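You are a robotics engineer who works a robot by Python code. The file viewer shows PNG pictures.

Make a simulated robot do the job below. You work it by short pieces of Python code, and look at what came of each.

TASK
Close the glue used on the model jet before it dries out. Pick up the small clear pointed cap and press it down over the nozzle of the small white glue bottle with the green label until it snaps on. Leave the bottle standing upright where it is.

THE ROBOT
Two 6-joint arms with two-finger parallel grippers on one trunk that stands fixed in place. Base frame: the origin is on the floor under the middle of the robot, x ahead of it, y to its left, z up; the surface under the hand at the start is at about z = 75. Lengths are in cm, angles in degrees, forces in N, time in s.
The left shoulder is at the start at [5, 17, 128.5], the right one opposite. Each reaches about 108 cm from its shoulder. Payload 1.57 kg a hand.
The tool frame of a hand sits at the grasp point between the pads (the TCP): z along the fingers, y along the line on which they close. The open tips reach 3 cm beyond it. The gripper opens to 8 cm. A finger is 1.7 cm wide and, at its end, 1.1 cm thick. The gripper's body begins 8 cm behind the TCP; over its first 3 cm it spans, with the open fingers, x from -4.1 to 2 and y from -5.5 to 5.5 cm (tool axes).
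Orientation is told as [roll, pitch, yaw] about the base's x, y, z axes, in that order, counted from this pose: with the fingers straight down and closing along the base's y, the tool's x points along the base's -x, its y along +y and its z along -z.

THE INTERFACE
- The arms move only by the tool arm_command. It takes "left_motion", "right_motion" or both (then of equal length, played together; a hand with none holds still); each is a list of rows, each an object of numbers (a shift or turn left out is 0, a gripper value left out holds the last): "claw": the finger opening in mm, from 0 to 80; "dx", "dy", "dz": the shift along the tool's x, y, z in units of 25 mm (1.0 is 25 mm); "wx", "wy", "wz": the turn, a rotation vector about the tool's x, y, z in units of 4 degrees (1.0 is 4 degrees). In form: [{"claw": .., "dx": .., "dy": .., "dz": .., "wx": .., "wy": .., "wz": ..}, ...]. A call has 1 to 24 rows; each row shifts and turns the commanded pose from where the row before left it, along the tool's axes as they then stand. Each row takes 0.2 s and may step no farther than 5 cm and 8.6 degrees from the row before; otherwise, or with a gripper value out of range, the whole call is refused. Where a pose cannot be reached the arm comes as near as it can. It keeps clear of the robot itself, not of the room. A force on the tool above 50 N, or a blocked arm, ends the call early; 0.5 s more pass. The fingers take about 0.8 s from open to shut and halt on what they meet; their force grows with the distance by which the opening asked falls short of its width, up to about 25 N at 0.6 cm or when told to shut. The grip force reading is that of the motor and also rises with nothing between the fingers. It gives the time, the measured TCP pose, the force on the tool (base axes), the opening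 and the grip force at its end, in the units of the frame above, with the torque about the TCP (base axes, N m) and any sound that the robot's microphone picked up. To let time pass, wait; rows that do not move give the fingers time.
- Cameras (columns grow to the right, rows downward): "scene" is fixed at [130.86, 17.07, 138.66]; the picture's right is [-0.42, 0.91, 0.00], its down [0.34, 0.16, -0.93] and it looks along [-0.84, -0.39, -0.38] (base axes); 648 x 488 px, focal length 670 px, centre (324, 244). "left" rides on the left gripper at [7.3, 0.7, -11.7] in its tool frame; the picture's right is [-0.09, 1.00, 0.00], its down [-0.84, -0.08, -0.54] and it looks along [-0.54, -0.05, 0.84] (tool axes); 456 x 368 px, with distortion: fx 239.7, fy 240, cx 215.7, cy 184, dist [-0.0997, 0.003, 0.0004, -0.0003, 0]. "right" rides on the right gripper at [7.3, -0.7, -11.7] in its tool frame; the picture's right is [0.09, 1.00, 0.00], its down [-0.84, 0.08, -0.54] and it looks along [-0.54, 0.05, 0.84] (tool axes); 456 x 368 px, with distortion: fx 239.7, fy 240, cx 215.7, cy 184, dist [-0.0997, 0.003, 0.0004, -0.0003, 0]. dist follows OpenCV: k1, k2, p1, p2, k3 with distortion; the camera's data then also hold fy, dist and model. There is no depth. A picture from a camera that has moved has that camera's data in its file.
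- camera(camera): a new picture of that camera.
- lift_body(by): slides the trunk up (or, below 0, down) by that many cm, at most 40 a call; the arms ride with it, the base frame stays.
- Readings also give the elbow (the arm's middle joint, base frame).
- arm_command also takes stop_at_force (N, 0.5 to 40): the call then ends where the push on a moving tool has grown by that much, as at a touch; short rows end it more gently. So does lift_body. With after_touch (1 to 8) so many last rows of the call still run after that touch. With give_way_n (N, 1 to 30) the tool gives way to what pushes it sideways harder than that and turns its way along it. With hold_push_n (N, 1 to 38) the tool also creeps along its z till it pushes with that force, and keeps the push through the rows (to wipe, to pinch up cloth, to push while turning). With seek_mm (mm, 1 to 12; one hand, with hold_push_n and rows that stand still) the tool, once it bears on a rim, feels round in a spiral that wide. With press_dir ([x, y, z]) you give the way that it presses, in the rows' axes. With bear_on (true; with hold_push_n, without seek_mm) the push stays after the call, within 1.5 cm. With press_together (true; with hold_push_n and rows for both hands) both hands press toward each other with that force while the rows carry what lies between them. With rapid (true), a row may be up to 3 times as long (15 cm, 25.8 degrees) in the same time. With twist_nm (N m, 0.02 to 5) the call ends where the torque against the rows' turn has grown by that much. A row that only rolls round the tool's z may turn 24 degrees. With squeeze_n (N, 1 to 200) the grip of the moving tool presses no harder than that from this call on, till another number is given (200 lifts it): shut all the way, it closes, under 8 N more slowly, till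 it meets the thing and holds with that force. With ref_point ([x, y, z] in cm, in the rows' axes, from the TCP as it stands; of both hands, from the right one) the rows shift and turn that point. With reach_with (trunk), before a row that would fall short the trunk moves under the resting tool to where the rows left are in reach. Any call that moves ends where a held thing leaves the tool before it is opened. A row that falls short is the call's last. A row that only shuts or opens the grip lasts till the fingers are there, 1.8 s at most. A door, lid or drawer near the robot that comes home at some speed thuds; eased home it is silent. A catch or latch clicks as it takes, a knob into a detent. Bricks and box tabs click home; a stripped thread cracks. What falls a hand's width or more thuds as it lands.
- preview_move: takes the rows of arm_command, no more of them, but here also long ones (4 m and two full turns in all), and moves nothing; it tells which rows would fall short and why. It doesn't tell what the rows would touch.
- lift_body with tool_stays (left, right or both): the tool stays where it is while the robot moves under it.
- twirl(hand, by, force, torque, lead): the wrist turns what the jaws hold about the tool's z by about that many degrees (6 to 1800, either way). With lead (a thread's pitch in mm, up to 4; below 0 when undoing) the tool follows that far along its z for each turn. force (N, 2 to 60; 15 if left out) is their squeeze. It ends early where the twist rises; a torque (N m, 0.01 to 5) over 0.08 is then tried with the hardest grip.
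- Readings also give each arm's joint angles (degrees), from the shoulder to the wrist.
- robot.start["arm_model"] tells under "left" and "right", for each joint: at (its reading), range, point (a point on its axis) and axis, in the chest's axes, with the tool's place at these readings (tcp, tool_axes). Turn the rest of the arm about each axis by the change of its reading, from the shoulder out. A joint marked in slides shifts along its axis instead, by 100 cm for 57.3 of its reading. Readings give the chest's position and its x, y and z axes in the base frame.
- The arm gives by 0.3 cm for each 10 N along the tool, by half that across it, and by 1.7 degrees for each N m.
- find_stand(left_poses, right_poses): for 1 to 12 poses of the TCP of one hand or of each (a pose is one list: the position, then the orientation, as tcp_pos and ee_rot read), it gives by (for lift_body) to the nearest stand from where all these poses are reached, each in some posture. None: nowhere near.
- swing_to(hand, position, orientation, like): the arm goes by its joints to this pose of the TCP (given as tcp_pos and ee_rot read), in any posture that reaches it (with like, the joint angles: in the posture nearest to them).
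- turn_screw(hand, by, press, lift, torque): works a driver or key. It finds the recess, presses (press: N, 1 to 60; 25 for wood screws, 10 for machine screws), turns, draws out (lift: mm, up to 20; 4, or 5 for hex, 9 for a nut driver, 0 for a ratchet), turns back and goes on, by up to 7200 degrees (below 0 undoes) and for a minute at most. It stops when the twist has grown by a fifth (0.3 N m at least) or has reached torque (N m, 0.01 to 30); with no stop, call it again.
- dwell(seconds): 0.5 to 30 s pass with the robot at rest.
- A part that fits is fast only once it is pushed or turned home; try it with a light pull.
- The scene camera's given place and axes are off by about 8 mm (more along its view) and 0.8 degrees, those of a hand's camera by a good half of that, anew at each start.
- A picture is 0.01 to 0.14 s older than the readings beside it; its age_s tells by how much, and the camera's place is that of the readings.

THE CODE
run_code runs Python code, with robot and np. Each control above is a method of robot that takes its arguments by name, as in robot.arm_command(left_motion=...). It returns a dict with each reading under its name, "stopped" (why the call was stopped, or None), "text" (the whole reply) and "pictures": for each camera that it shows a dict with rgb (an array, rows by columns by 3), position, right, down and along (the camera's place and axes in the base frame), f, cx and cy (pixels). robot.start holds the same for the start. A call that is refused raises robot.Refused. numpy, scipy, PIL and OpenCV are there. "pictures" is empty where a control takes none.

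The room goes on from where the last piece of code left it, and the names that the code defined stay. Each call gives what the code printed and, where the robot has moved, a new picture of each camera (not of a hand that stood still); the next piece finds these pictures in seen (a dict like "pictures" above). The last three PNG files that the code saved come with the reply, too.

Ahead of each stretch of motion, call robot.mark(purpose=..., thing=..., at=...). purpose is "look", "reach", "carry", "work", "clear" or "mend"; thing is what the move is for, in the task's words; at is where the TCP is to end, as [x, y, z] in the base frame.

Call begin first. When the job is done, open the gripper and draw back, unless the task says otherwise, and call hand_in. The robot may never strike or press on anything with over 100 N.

Request:
begin()

```text
The code runs in /workdir/runs/start0.
time: 0.0
left_tcp_pos: [79.39, 17.03, 106.31]
left_ee_rot: [0.0, 0.1, 0.0]
left_ft_force: [0.5, -0.9, 1.0]
left_torque: [0.01, -0.01, -0.03]
left_grip_width: 8.04
left_grip_force: 0.0
left_joint angles: [0.0, 0.0, 8.8, 10.8, 0.0, -90.0, 0.0]
left_elbow: [69.21, 16.81, 128.8]
right_tcp_pos: [37.08, -54.2, 106.29]
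right_ee_rot: [0.0, 0.1, -0.1]
right_ft_force: [-0.6, 0.6, -0.1]
right_torque: [-0.01, 0.02, 0.01]
right_grip_width: 8.0
right_grip_force: 0.0
right_joint angles: [49.2, 0.0, 2.6, 2.5, 0.0, -90.0, -49.2]
right_elbow: [30.49, -46.6, 128.33]
trunk travel left (down, up): [-79.0, 18.0]
chest position: [0.18, -0.17, 128.45]
chest axes: [[1.0, -0.0004, -0.0012], [0.0004, 1.0, 0.0006], [0.0012, -0.0006, 1.0]]
at 0 s; pictures: scene, right, left
```

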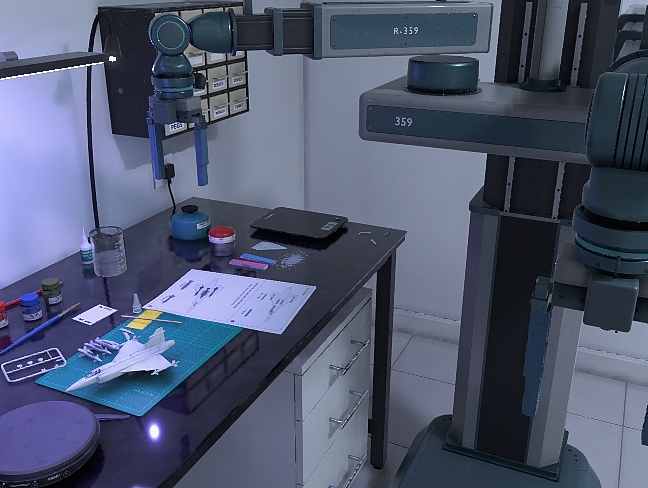

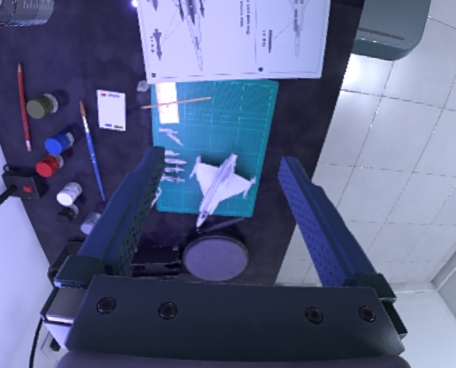

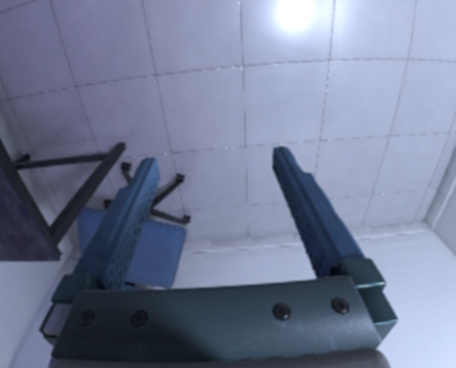

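```python
import cv2, json
from PIL import Image
print(robot.start.keys())
for k,v in robot.start.items():
    if k not in('pictures','text'): print(k,v)
P=robot.start['pictures']
for k,v in P.items():
    print(k,{a:b for a,b in v.items() if a!='rgb'})
def crop(p,box,s,name):
    im=Image.fromarray(p['rgb'] if isinstance(p,dict) else p).crop(box)
    im=im.resize((im.width*s,im.height*s),Image.BICUBIC); im.save(name)
crop(P['scene'],(50,200,200,340),7,'a.png')
crop(P['right'],(0,0,228,184),5,'b.png')
crop(P['scene'],(0,0,648,488),2,'c.png')
```

```text
dict_keys(['stopped', 'text', 'time', 'left_tcp_pos', 'left_ee_rot', 'left_ft_force', 'left_torque', 'left_grip_width', 'left_grip_force', 'left_joint angles', 'left_elbow', 'right_tcp_pos', 'right_ee_rot', 'right_ft_force', 'right_torque', 'right_grip_width', 'right_grip_force', 'right_joint angles', 'right_elbow', 'trunk travel left (down, up)', 'chest position', 'chest axes', 'pictures', 'arm_model'])
stopped None
time 0.0
left_tcp_pos [79.39, 17.03, 106.31]
left_ee_rot [0.0, 0.1, 0.0]
left_ft_force [0.5, -0.9, 1.0]
left_torque [0.01, -0.01, -0.03]
left_grip_width 8.04
left_grip_force 0.0
left_joint angles [0.0, 0.0, 8.8, 10.8, 0.0, -90.0, 0.0]
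left_elbow [69.21, 16.81, 128.8]
right_tcp_pos [37.08, -54.2, 106.29]
right_ee_rot [0.0, 0.1, -0.1]
right_ft_force [-0.6, 0.6, -0.1]
right_torque [-0.01, 0.02, 0.01]
right_grip_width 8.0
right_grip_force 0.0
right_joint angles [49.2, 0.0, 2.6, 2.5, 0.0, -90.0, -49.2]
right_elbow [30.49, -46.6, 128.33]
trunk travel left (down, up) [-79.0, 18.0]
chest position [0.18, -0.17, 128.45]
chest axes [[1.0, -0.0004, -0.0012], [0.0004, 1.0, 0.0006], [0.0012, -0.0006, 1.0]]
arm_model {'left': {'at': [0.0, 0.0, 8.83, 10.8, 0.0, -90.0, 0.0], 'range': [[-107.0, 107.0], [0.0, 0.0], [0.0, 14.0], [0.0, 14.0], [-164.0, 164.0], [-115.0, 115.0], [-172.0, 172.0]], 'point': [[4.86, 17.07, -10.93], [4.85, 17.07, 0.07], [48.25, 17.07, 0.12], [69.1, 17.07, 0.14], [69.1, 17.07, 0.14], [79.1, 17.07, 0.16], [79.11, 17.07, -6.34]], 'axis': [[-0.0012, 0.0006, 1.0], [0.0, 0.0, 0.0], [1.0, 0.0, 0.0012], [1.0, 0.0, 0.0012], [-1.0, 0.0, -0.0012], [0.0, -1.0, 0.0005], [-0.0011, 0.0005, 1.0]], 'slides': [False, False, True, True, False, False, False], 'tcp': [79.13, 17.06, -21.84], 'tool_axes': [[-1.0, 0.0, -0.0011], [0.0, 1.0, -0.0005], [0.0011, -0.0005, -1.0]]}, 'right': {'at': [49.22, 0.01, 2.62, 2.52, -0.04, -89.98, -49.19], 'range': [[-107.0, 107.0], [0.0, 0.0], [0.0, 14.0], [0.0, 14.0], [-164.0, 164.0], [-115.0, 115.0], [-172.0, 172.0]], 'point': [[4.86, -16.93, -10.91], [4.85, -16.93, 0.09], [26.12, -41.59, 0.13], [30.29, -46.43, 0.13], [30.29, -46.43, 0.13], [36.82, -54.01, 0.15], [36.83, -54.01, -6.35]], 'axis': [[0.0012, -0.0006, -1.0], [0.0, 0.0, 0.0], [0.6531, -0.7573, 0.0012], [0.6531, -0.7573, 0.0012], [0.6531, -0.7573, 0.0012], [-0.7573, -0.6531, 0.0002], [0.0009, -0.0013, -1.0]], 'slides': [False, False, True, True, False, False, False], 'tcp': [36.84, -54.03, -21.85], 'tool_axes': [[-1.0, 0.0007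, -0.0009], [0.0007, 1.0, -0.0013], [0.0009, -0.0013, -1.0]]}}
scene {'position': array([130.86,  17.07, 138.66]), 'right': array([-0.4201,  0.9075,  0.    ]), 'down': array([ 0.3448,  0.1596, -0.925 ]), 'along': array([-0.8394, -0.3886, -0.38  ]), 'f': 670.4, 'cx': 324.0, 'cy': 244.0, 'age_s': 0.07}
right {'position': array([ 29.85, -54.83, 118.12]), 'right': array([-9.02e-02,  9.96e-01, -3.00e-04]), 'down': array([0.8376, 0.0761, 0.5411]), 'along': array([ 0.5388,  0.0485, -0.841 ]), 'f': 239.7, 'cx': 215.7, 'cy': 184.0, 'fy': 240.0, 'dist': array([-0.0997,  0.003 ,  0.0004, -0.0003,  0.    ]), 'model': 'radial', 'age_s': 0.065}
left {'position': array([ 72.12,  17.59, 118.08]), 'right': array([0.0913, 0.9958, 0.0015]), 'down': array([ 0.8374, -0.0776,  0.541 ]), 'along': array([ 0.5388, -0.0481, -0.841 ]), 'f': 239.7, 'cx': 215.7, 'cy': 184.0, 'fy': 240.0, 'dist': array([-0.0997,  0.003 ,  0.0004, -0.0003,  0.    ]), 'model': 'radial', 'age_s': 0.086}
at 0 s; pictures: a.png, b.png, c.png
```

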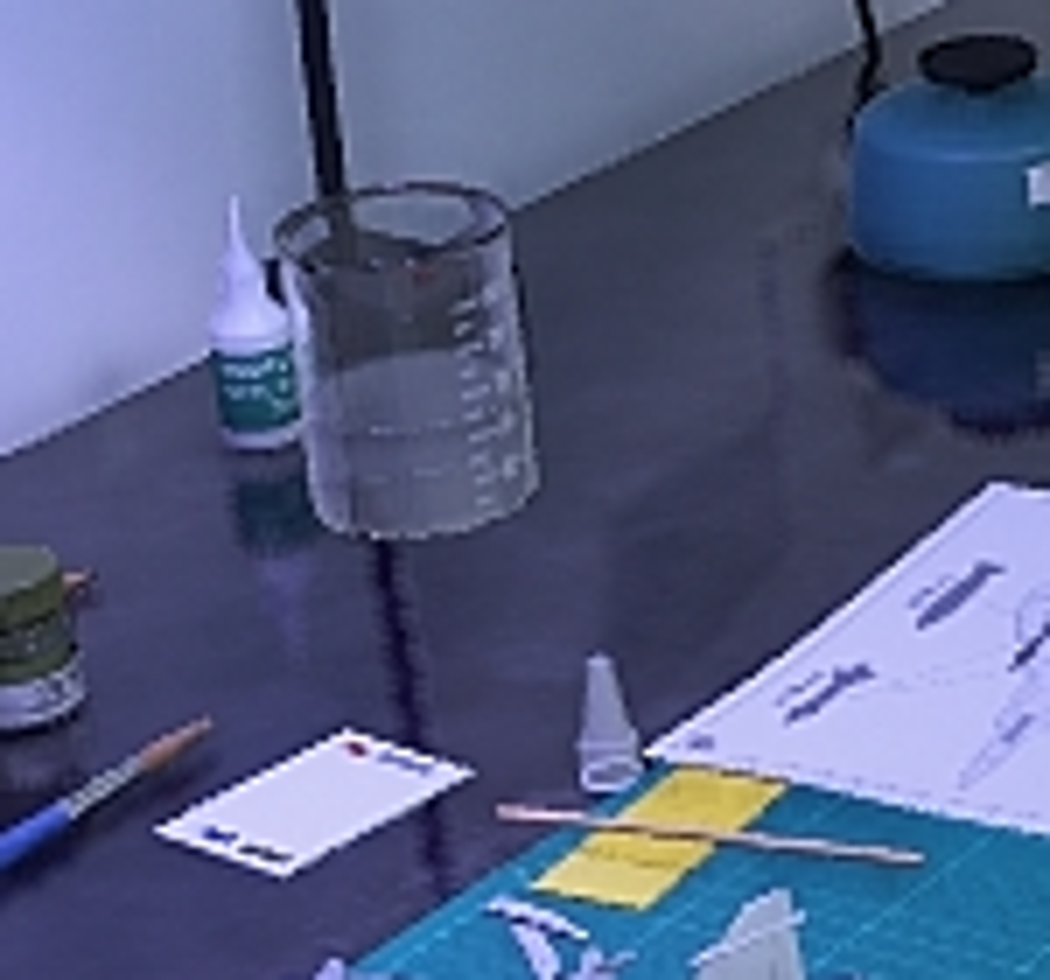

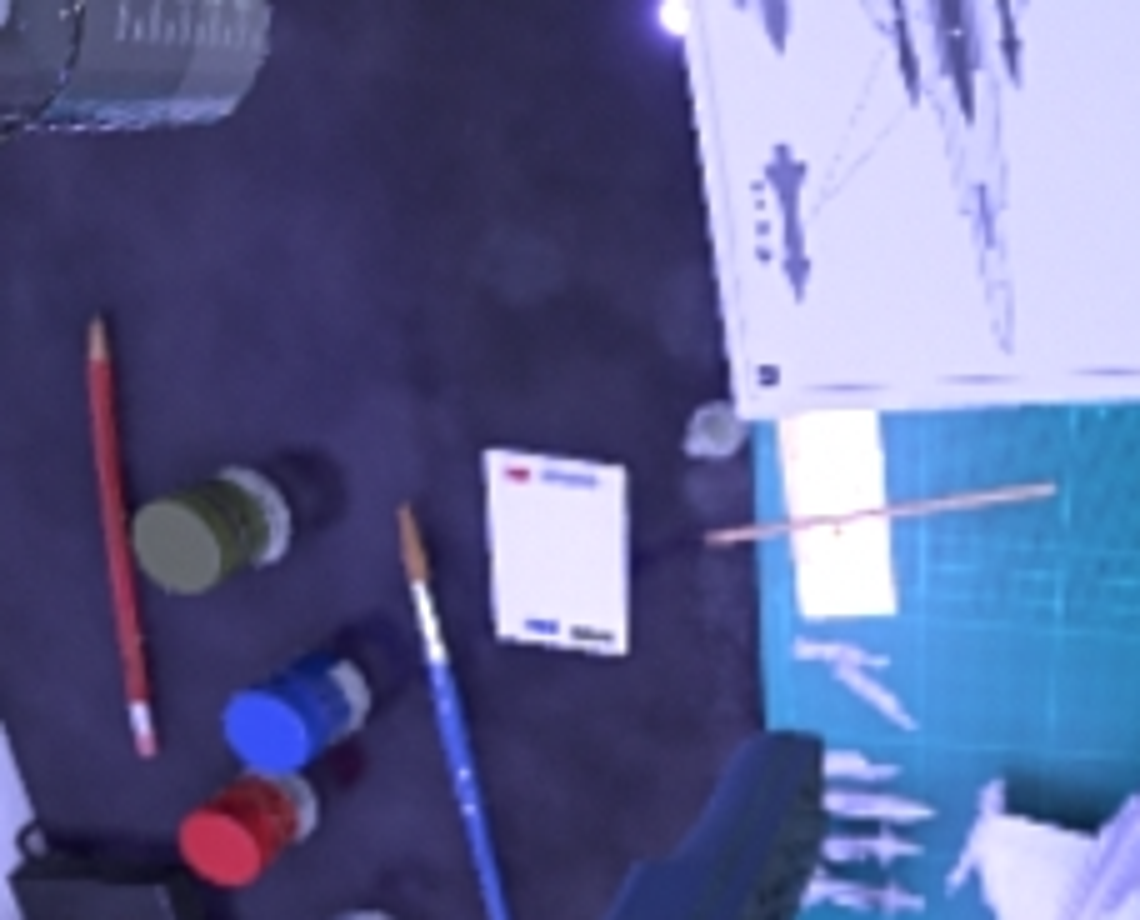

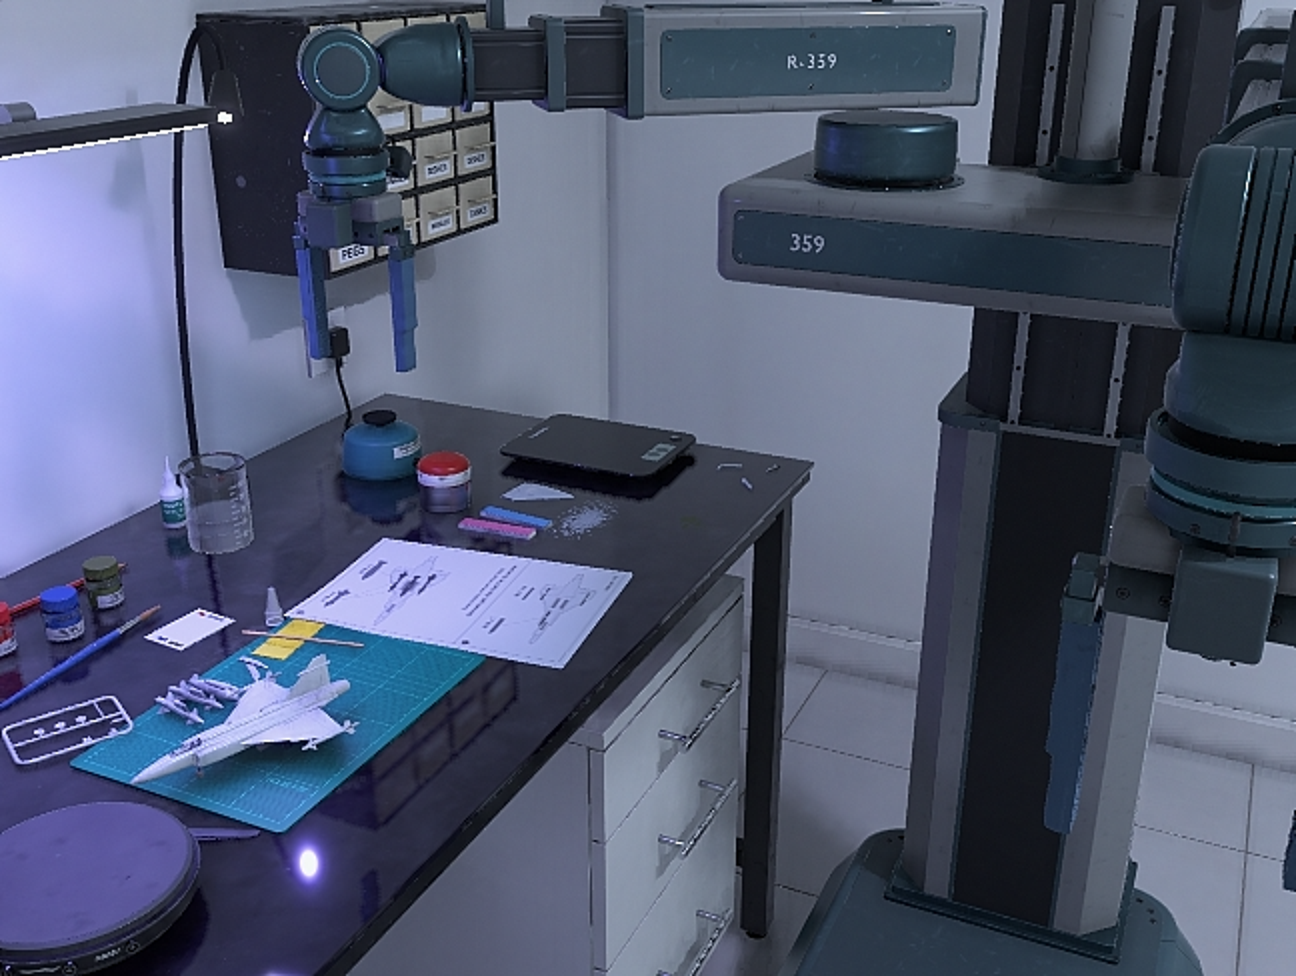

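```python
from scipy.spatial.transform import Rotation as Rot
np.set_printoptions(precision=2,suppress=True)
def ray(p,u,v):
    fy=p.get('fy',p['f'])
    if p.get('dist') is not None:
        K=np.array([[p['f'],0,p['cx']],[0,fy,p['cy']],[0,0,1]])
        x,y=cv2.undistortPointsIter(np.array([[[u,v]]],float),K,np.array(p['dist']),None,None,(3,100,1e-9))[0,0]
    else: x,y=(u-p['cx'])/p['f'],(v-p['cy'])/fy
    d=p['along']+x*p['right']+y*p['down']
    return np.array(p['position']),d/np.linalg.norm(d)
def onz(p,u,v,z):
    o,d=ray(p,u,v); return o+d*(z-o[2])/d[2]
def proj(p,X):
    r=np.array(X,float)-p['position']; x,y=r@p['right']/(r@p['along']),r@p['down']/(r@p['along'])
    if p.get('dist') is not None:
        k1,k2,p1,p2,k3=p['dist']; r2=x*x+y*y; c=1+k1*r2+k2*r2*r2
        x,y=x*c+2*p1*x*y+p2*(r2+2*x*x),y*c+p1*(r2+2*y*y)+2*p2*x*y
    return np.array([p['cx']+p['f']*x,p['cy']+p.get('fy',p['f'])*y])
def tri(*obs):
    A=np.zeros((3,3));b=np.zeros(3);rs=[]
    for p,u,v in obs:
        o,d=ray(p,u,v);M=np.eye(3)-np.outer(d,d);A+=M;b+=M@o;rs.append((o,M))
    X=np.linalg.solve(A,b)
    return X,np.array([np.linalg.norm(M@(X-o)) for o,M in rs])
S=P['scene'];R0=P['right']
sa=lambda x,y:(S,50+x/7-.5,200+y/7-.5)
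rb=lambda x,y:(R0,x/5-.5,y/5-.5)
for n,a,b in [('card1',(347,729),(484,449)),('card2',(477,772),(626,465)),('card3',(285,878),(628,655)),('card4',(153,829),(497,638)),('paper',(641,752),(738,418)),('yel',(645,910),(896,613)),('yel2',(530,887),(803,617)),('pick',(923,858),(1055,489)),('captip',(598,655),(692,447)),('brush',(213,720),(404,503))]:
    print(n,*tri(sa(*a),rb(*b)))
for z in (74.5,75,75.5):
  print('cap',onz(*sa(612,778),z),onz(*rb(718,428),z))
  print('bottle',onz(*sa(262,432),z),'beaker',onz(*sa(425,500),z))
print(onz(*sa(0,458),75),onz(*sa(940,0),75))
print(proj(S,[37.08,-54.2-4.5,103.3]),proj(S,[37.08,-54.2+4.5,103.3]))
```

```text
card1 [ 39.66 -75.25  75.47] [0.33 0.33]
card2 [ 39.96 -70.2   75.37] [0.33 0.33]
card3 [ 47.05 -70.78  75.35] [0.32 0.32]
card4 [ 46.69 -75.81  75.49] [0.37 0.37]
paper [ 37.96 -65.93  76.04] [0.28 0.28]
yel [ 44.53 -60.54  75.57] [0.27 0.27]
yel2 [ 44.96 -64.    75.65] [0.34 0.34]
pick [ 39.49 -55.09  75.95] [0.25 0.25]
captip [ 38.38 -66.67  79.14] [0.31 0.31]
brush [ 41.61 -78.34  75.96] [0.38 0.38]
cap [ 37.34 -68.03  74.5 ] [ 38.49 -66.81  74.5 ]
bottle [ 22.49 -95.03  74.5 ] beaker [ 24.49 -86.22  74.5 ]
cap [ 38.07 -67.36  75.  ] [ 38.39 -66.67  75.  ]
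bottle [ 23.33 -94.15  75.  ] beaker [ 25.32 -85.42  75.  ]
cap [ 38.8 -66.7  75.5] [ 38.29 -66.53  75.5 ]
bottle [ 24.17 -93.28  75.5 ] beaker [ 26.15 -84.61  75.5 ]
[  28.63 -100.51   75.  ] [ -23.88 -100.62   75.  ]
[162.11 179.38] [203.68 185.62]
at 0 s; pictures: none, as the robot has not moved
```

```python
def ony(p,u,v,y):
    o,d=ray(p,u,v); return o+d*(y-o[1])/d[1]
def onx(p,u,v,x):
    o,d=ray(p,u,v); return o+d*(x-o[0])/d[0]
print('light mirror',tri((S,154,431),(R0,136,2)))
print('cab back bottom',ony(S,112,134,-100.5),'top',ony(S,98,7,-100.5))
c=ony(S,112,134,-100.5); print('cab front',onx(S,164,139,c[0]), onz(S,249,111,c[2]))
for y in(-60,-65,-70,-75,-80,-85,-90): print('lamp end',ony(S,116,56,y),ony(S,0,70,y))
print('cable',ony(S,97,228,-100),ony(S,89,100,-100),ony(S,100,14,-100),ony(S,113,45,-100))
print('table edge',onz(S,406,231,75.3),onz(S,160,487,75.3))
print('beaker top',ony(*sa(393,228),-85),ony(*sa(275,240),-87.5),'bottle tip',ony(*sa(234,197),-93.6))
print(robot.preview_move(right_motion=[{'dz':8}])['text'])
print(robot.preview_move(right_motion=[{'dz':1}])['text'])
print(robot.preview_move(right_motion=[{'dy':-5}])['text'])
print(robot.find_stand(right_poses=[[38.4,-66.6,79,0,0,0]])['text'])
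print(robot.find_stand(right_poses=[[23.8,-93.7,86,0,0,90]])['text'])
print(robot.find_stand(right_poses=[[23.8,-93.7,86,0,0,-90]])['text'])
crop(S,(0,0,260,200),4,'a.png')
crop(R0,(0,120,228,368),4,'b.png')
```

```text
light mirror (array([ 21.85, -80.83,  29.54]), array([0.32, 0.32]))
cab back bottom [   3.01 -100.5   100.42] top [   2.53 -100.5   130.36]
cab front [  3.01 -84.51 100.76] [-36.65 -84.47 100.42]
lamp end [ 44.   -60.   125.66] [ 66.46 -60.   126.25]
lamp end [ 38.36 -65.   124.82] [ 62.28 -65.   125.44]
lamp end [ 32.73 -70.   123.97] [ 58.1  -70.   124.63]
lamp end [ 27.09 -75.   123.13] [ 53.92 -75.   123.83]
lamp end [ 21.46 -80.   122.28] [ 49.74 -80.   123.02]
lamp end [ 15.82 -85.   121.44] [ 45.56 -85.   122.22]
lamp end [ 10.19 -90.   120.6 ] [ 41.39 -90.   121.41]
cable [  12.84 -100.     78.77] [   9.81 -100.    110.01] [   2.7  -100.    128.84] [  -0.48 -100.    121.56]
table edge [-26.19 -32.05  75.3 ] [ 76.68 -31.89  75.3 ]
beaker top [ 25.57 -85.    84.65] [ 28.08 -87.5   84.73] bottle tip [ 23.59 -93.6   83.63]
right hand would fall short: row 1 (row 1: the arm can't take that pose from this posture; short by 19.9 cm and 0.0 degrees; the last pose is in reach with the trunk moved by -20.0 cm; with reach_with the robot looks for a place from which the rows are in reach)
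right hand would fall short: row 1 (row 1: the arm can't take that pose from this posture; short by 2.4 cm and 0.0 degrees; no clear posture reaches the last pose from here; with reach_with the robot looks for a place from which the rows are in reach)
every row is in reach
by: None
by: None
by: None
at 0 s; pictures: scene, a.png, b.png
```

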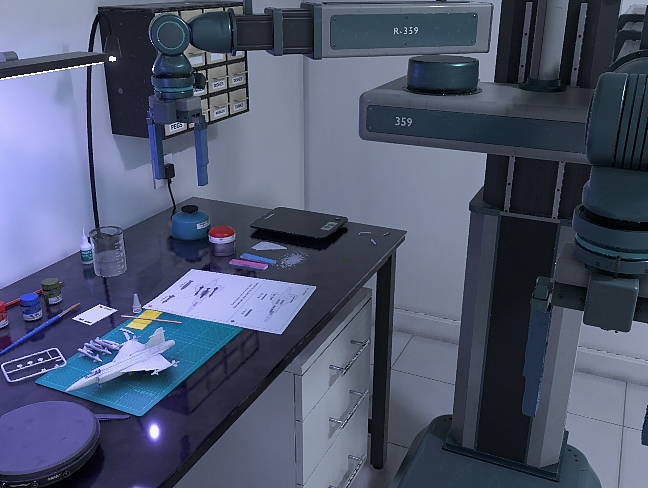

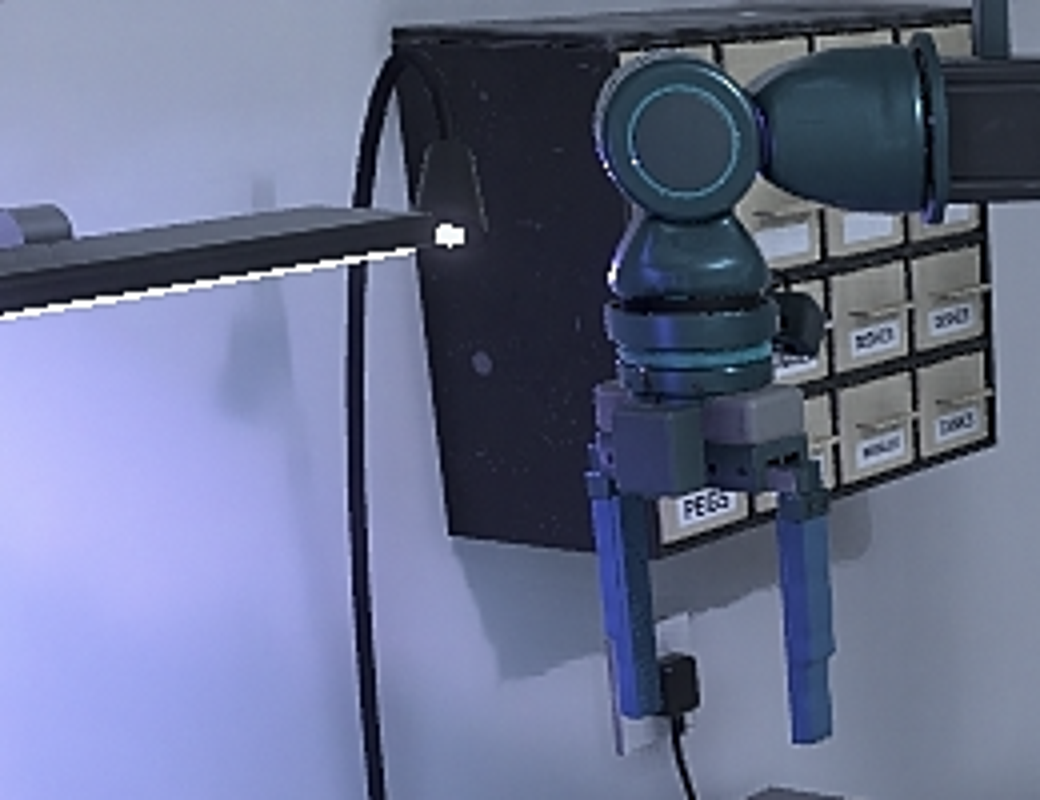

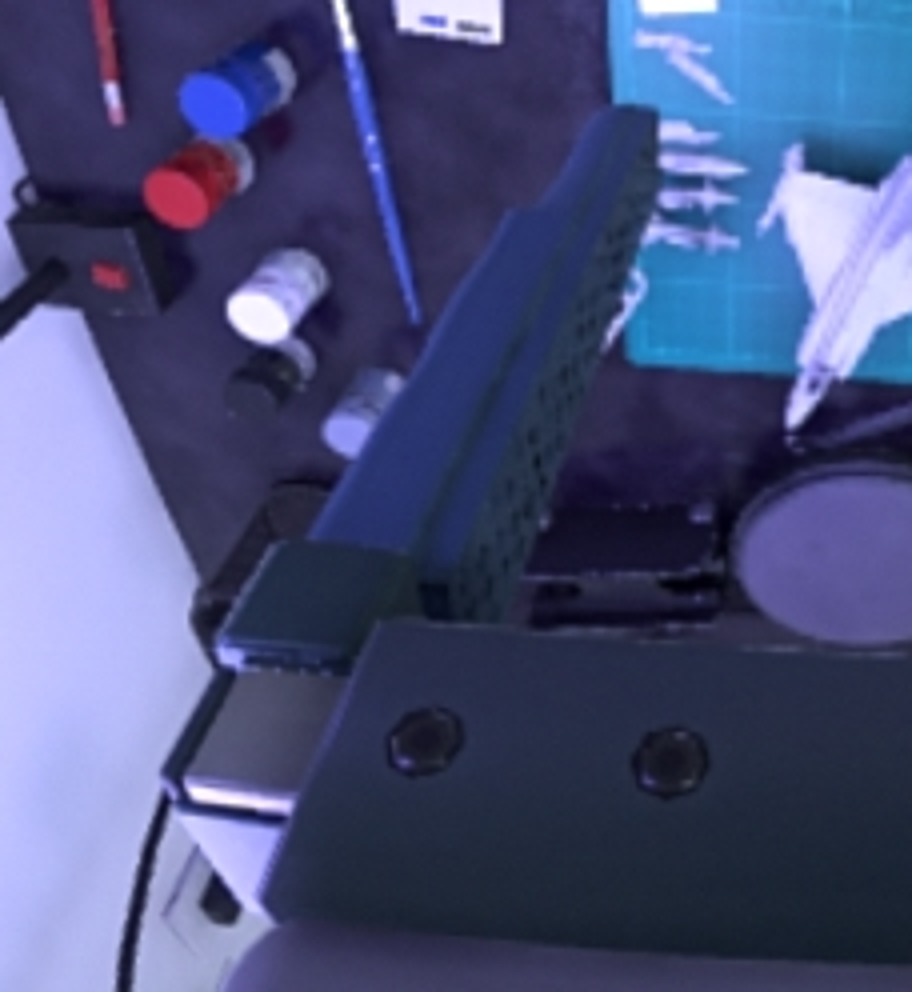

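```python
RB=np.diag([-1.,1,-1])
def Rm(e): return Rot.from_euler('xyz',e,degrees=True).as_matrix()@RB
def show(r):
    print({k:r[k] for k in r if k.startswith('right') or k in('stopped','time','chest position') or 'sound' in k})
def rows_for(p0,e0,poses,claw=None):
    p=np.array(p0,float);R=Rm(e0);rows=[]
    for i,(q,Q) in enumerate(poses):
        d=R.T@(np.array(q)-p)/2.5; w=Rot.from_matrix(R.T@Q).as_rotvec(degrees=True)/4
        row=dict(dx=d[0],dy=d[1],dz=d[2],wx=w[0],wy=w[1],wz=w[2]); row={k:float(v) for k,v in row.items()}
        if claw is not None: row['claw']=float(claw)
        rows.append(row);p=np.array(q);R=Q
    return rows
def line(p0,e0,p1,e1,n,ease=True):
    p0=np.array(p0,float);p1=np.array(p1,float);A=Rm(e0);w=Rot.from_matrix(A.T@Rm(e1)).as_rotvec()
    out=[]
    for i in range(1,n+1):
        s=i/n
        if ease: s=s*s*(3-2*s)
        out.append((p0+(p1-p0)*s,A@Rot.from_rotvec(w*s).as_matrix()))
    return out
robot.mark(purpose='reach',thing='small clear pointed cap',at=[38.4,-66.6,78.8])
r=robot.lift_body(by=-17.5); print(r['text'])
```

```text
time: 2.6
left_tcp_pos: [79.34, 16.95, 88.84]
left_ee_rot: [0.1, 0.1, 0.0]
left_ft_force: [0.5, 0.1, 0.1]
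left_torque: [-0.01, 0.01, 0.03]
left_grip_width: 8.04
left_grip_force: 0.0
left_joint angles: [0.0, 0.0, 8.8, 10.8, 0.0, -90.1, 0.0]
left_elbow: [69.34, 17.12, 110.98]
right_tcp_pos: [36.99, -54.09, 88.9]
right_ee_rot: [0.0, 0.2, -0.1]
right_ft_force: [0.8, -0.2, -0.7]
right_torque: [-0.03, -0.04, 0.0]
right_grip_width: 8.0
right_grip_force: 0.1
right_joint angles: [49.3, 0.0, 2.6, 2.5, -0.1, -90.0, -49.2]
right_elbow: [30.13, -46.51, 110.82]
trunk travel left (down, up): [-61.5, 35.5]
chest position: [0.2, 0.0, 110.9]
chest axes: [[1.0, 0.0, -0.0011], [0.0, 1.0, 0.0006], [0.0011, -0.0006, 1.0]]
at 3 s; pictures: scene, right, left
```

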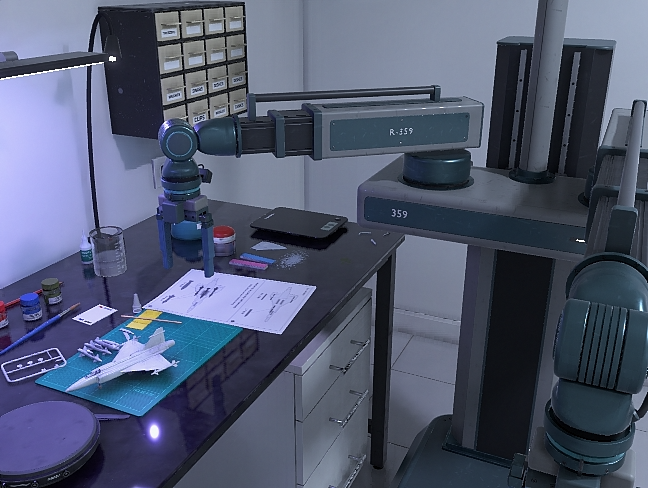

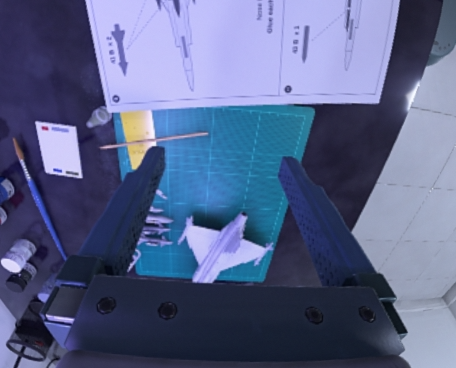

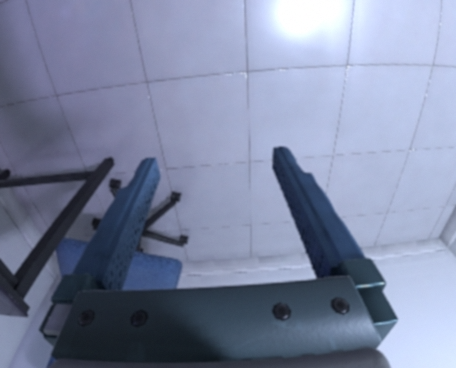

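```python
S1=seen['scene'];R1=seen['right'];r1=r
def onplane(p,u,v,q,n):
    o,d=ray(p,u,v); return o+d*((np.array(q)-o)@n)/(d@n)
a=np.radians(-49.3);n=np.array([-np.sin(a),np.cos(a),0])
for uv in[(251,92),(436,85),(178,118),(178,141),(320,105)]: print(uv,onplane(S1,*uv,[5,-17,0],n))
crop(S1,(0,0,330,200),4,'a.png')
crop(R1,(20,80,170,200),8,'b.png')
crop(S1,(70,215,135,285),14,'c.png')
```

```text
(251, 92) [ 28.55 -44.38 118.68]
(436, 85) [  5.57 -17.66 118.36]
(178, 118) [ 36.95 -54.14 114.84]
(178, 141) [ 37.16 -54.39 110.83]
(320, 105) [ 20.38 -34.88 115.77]
at 3 s; pictures: a.png, b.png, c.png
```

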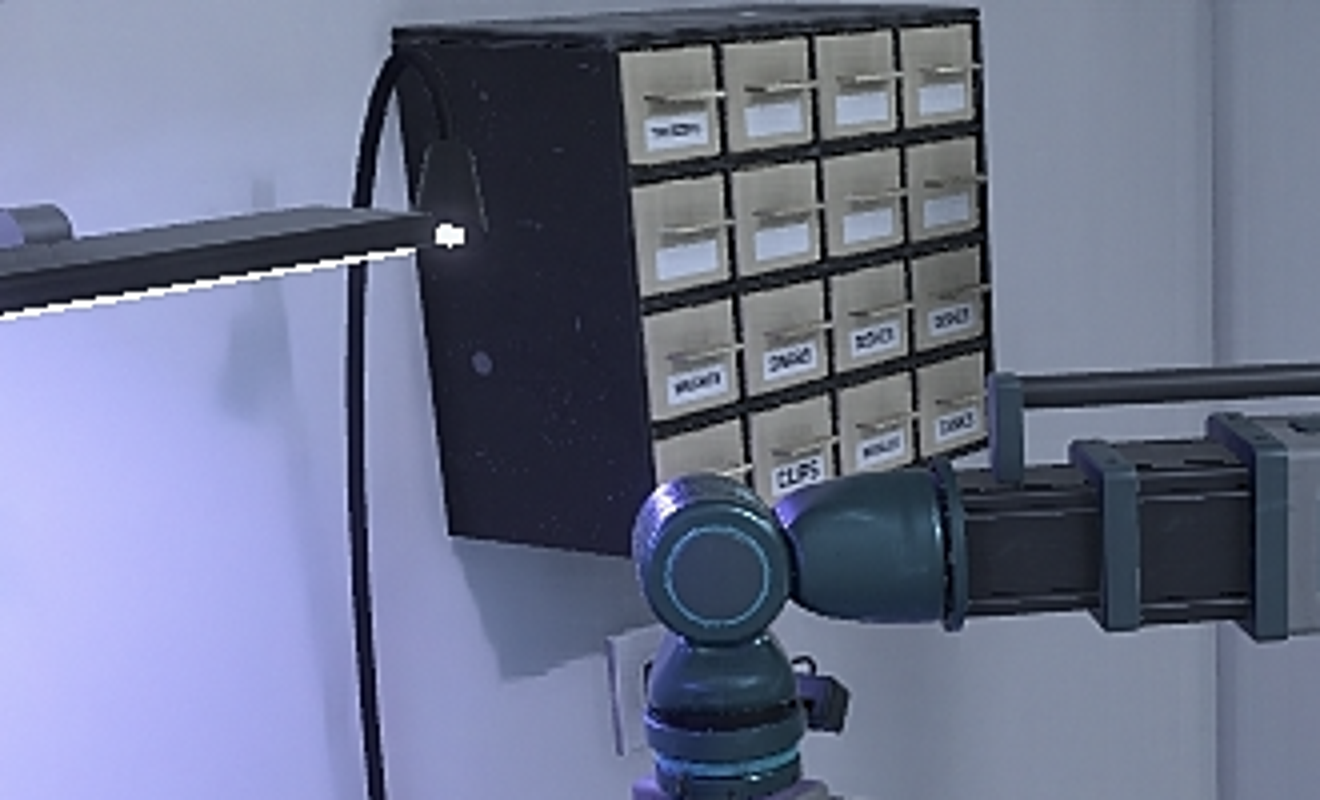

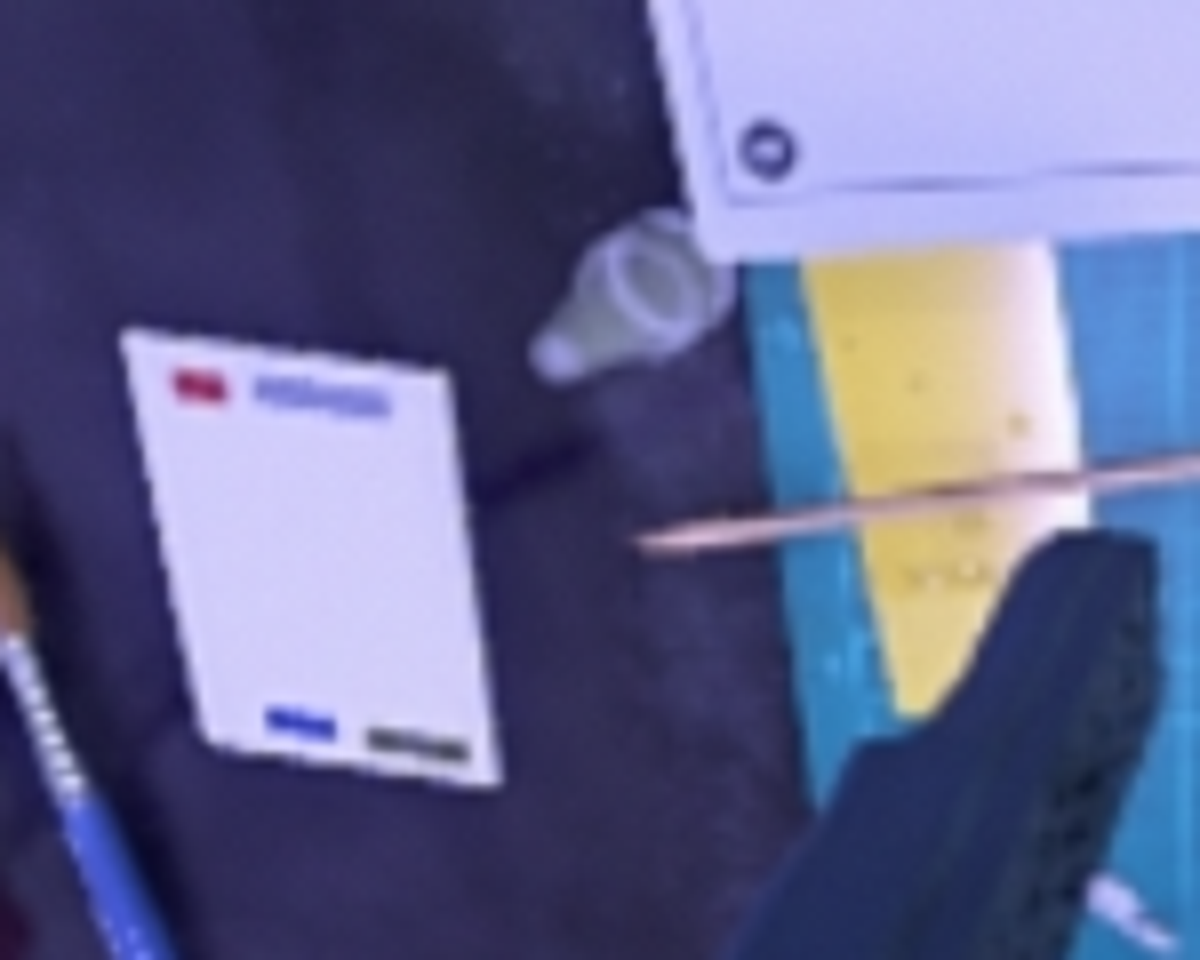

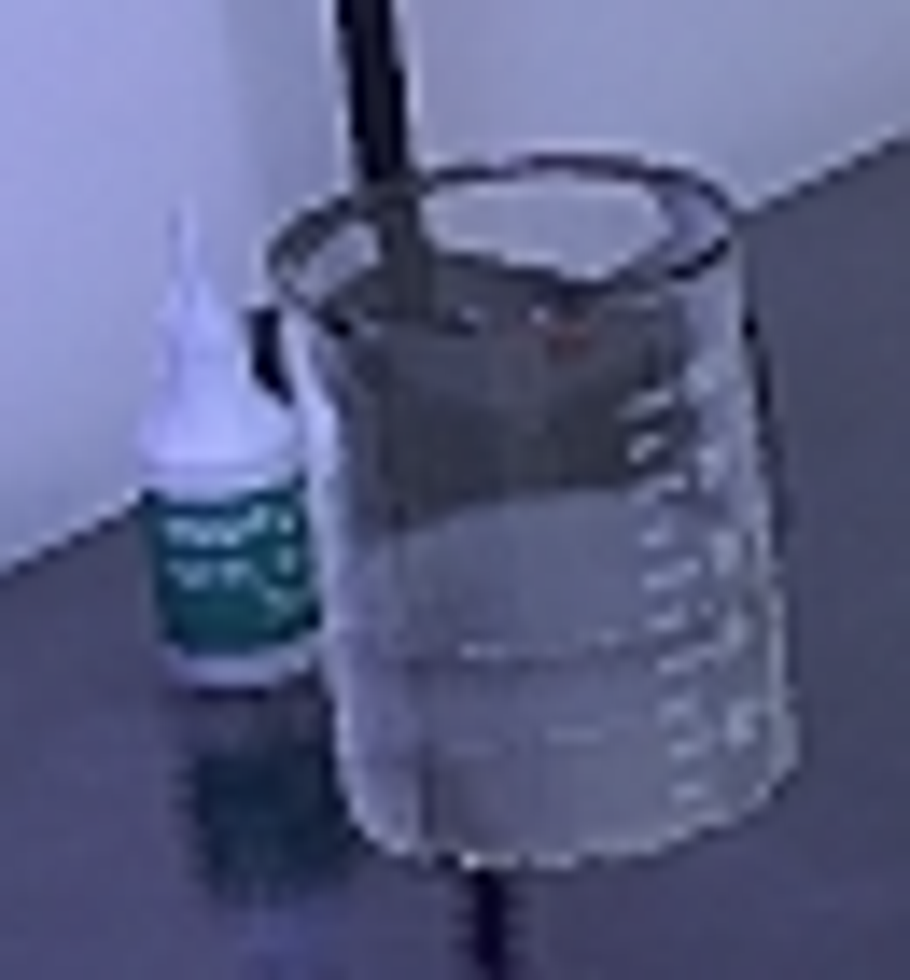

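```python
r1b=lambda x,y:(R1,20+x/8-.5,80+y/8-.5)
print('tip',tri(sa(598,657),rb(693,446),r1b(553,358)))
print('base',tri(sa(612,778),rb(718,428),r1b(672,272)))
print('card',tri(rb(484,449),r1b(120,327)),tri(rb(628,655),r1b(504,788)),tri(rb(626,465),r1b(449,370)))
e1=[0,0,-90]
rows=rows_for(r['right_tcp_pos'],r['right_ee_rot'],line(r['right_tcp_pos'],r['right_ee_rot'],[38.35,-66.6,r['right_tcp_pos'][2]],e1,16),claw=36)
pv=robot.preview_move(right_motion=rows)['text'];print(pv)
if 'every row' in pv:
    r=robot.arm_command(right_motion=rows);show(r)
```

```text
tip (array([ 38.21, -66.68,  78.88]), array([0.46, 0.24, 0.3 ]))
base (array([ 38.29, -66.77,  75.08]), array([0.34, 0.15, 0.31]))
card (array([ 39.53, -75.37,  74.66]), array([0.14, 0.14])) (array([ 47.06, -70.84,  74.62]), array([0.12, 0.12])) (array([ 39.79, -70.12,  74.91]), array([0.1, 0.1]))
every row is in reach
{'stopped': None, 'time': 6.1, 'right_tcp_pos': [38.5, -66.62, 88.7], 'right_ee_rot': [-0.2, 0.0, -89.7], 'right_ft_force': [-0.7, 0.4, 0.0], 'right_torque': [-0.01, 0.04, -0.03], 'right_grip_width': 3.61, 'right_grip_force': 0.1, 'right_joint angles': [56.1, 0.0, 5.7, 5.6, 0.0, -90.1, 33.6], 'right_elbow': [32.79, -57.95, 110.82], "right joints allow a turn about the tool's z of": [130.0, -200.0], 'chest position': [0.2, -0.02, 110.86]}
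at 6 s; pictures: scene, right
```

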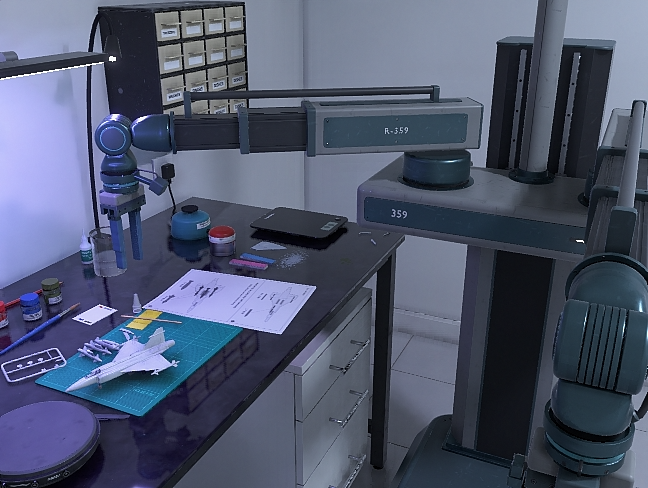

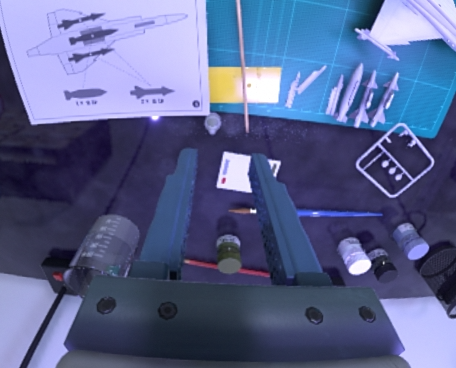

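```python
S2=seen['scene'];R2=seen['right'];r2=r
print({a:b for a,b in R2.items() if a!='rgb'})
crop(R2,(160,55,310,225),7,'a.png')
crop(R2,(10,190,170,340),7,'b.png')
crop(S2,(90,220,190,335),9,'c.png')
```

```text
{'position': array([ 37.74, -59.27, 100.59]), 'right': array([ 1. ,  0.1, -0. ]), 'down': array([ 0.08, -0.84,  0.54]), 'along': array([ 0.05, -0.54, -0.84]), 'f': 239.7, 'cx': 215.7, 'cy': 184.0, 'fy': 240.0, 'dist': array([-0.1,  0. ,  0. , -0. ,  0. ]), 'model': 'radial', 'age_s': 0.087}
at 6 s; pictures: a.png, b.png, c.png
```

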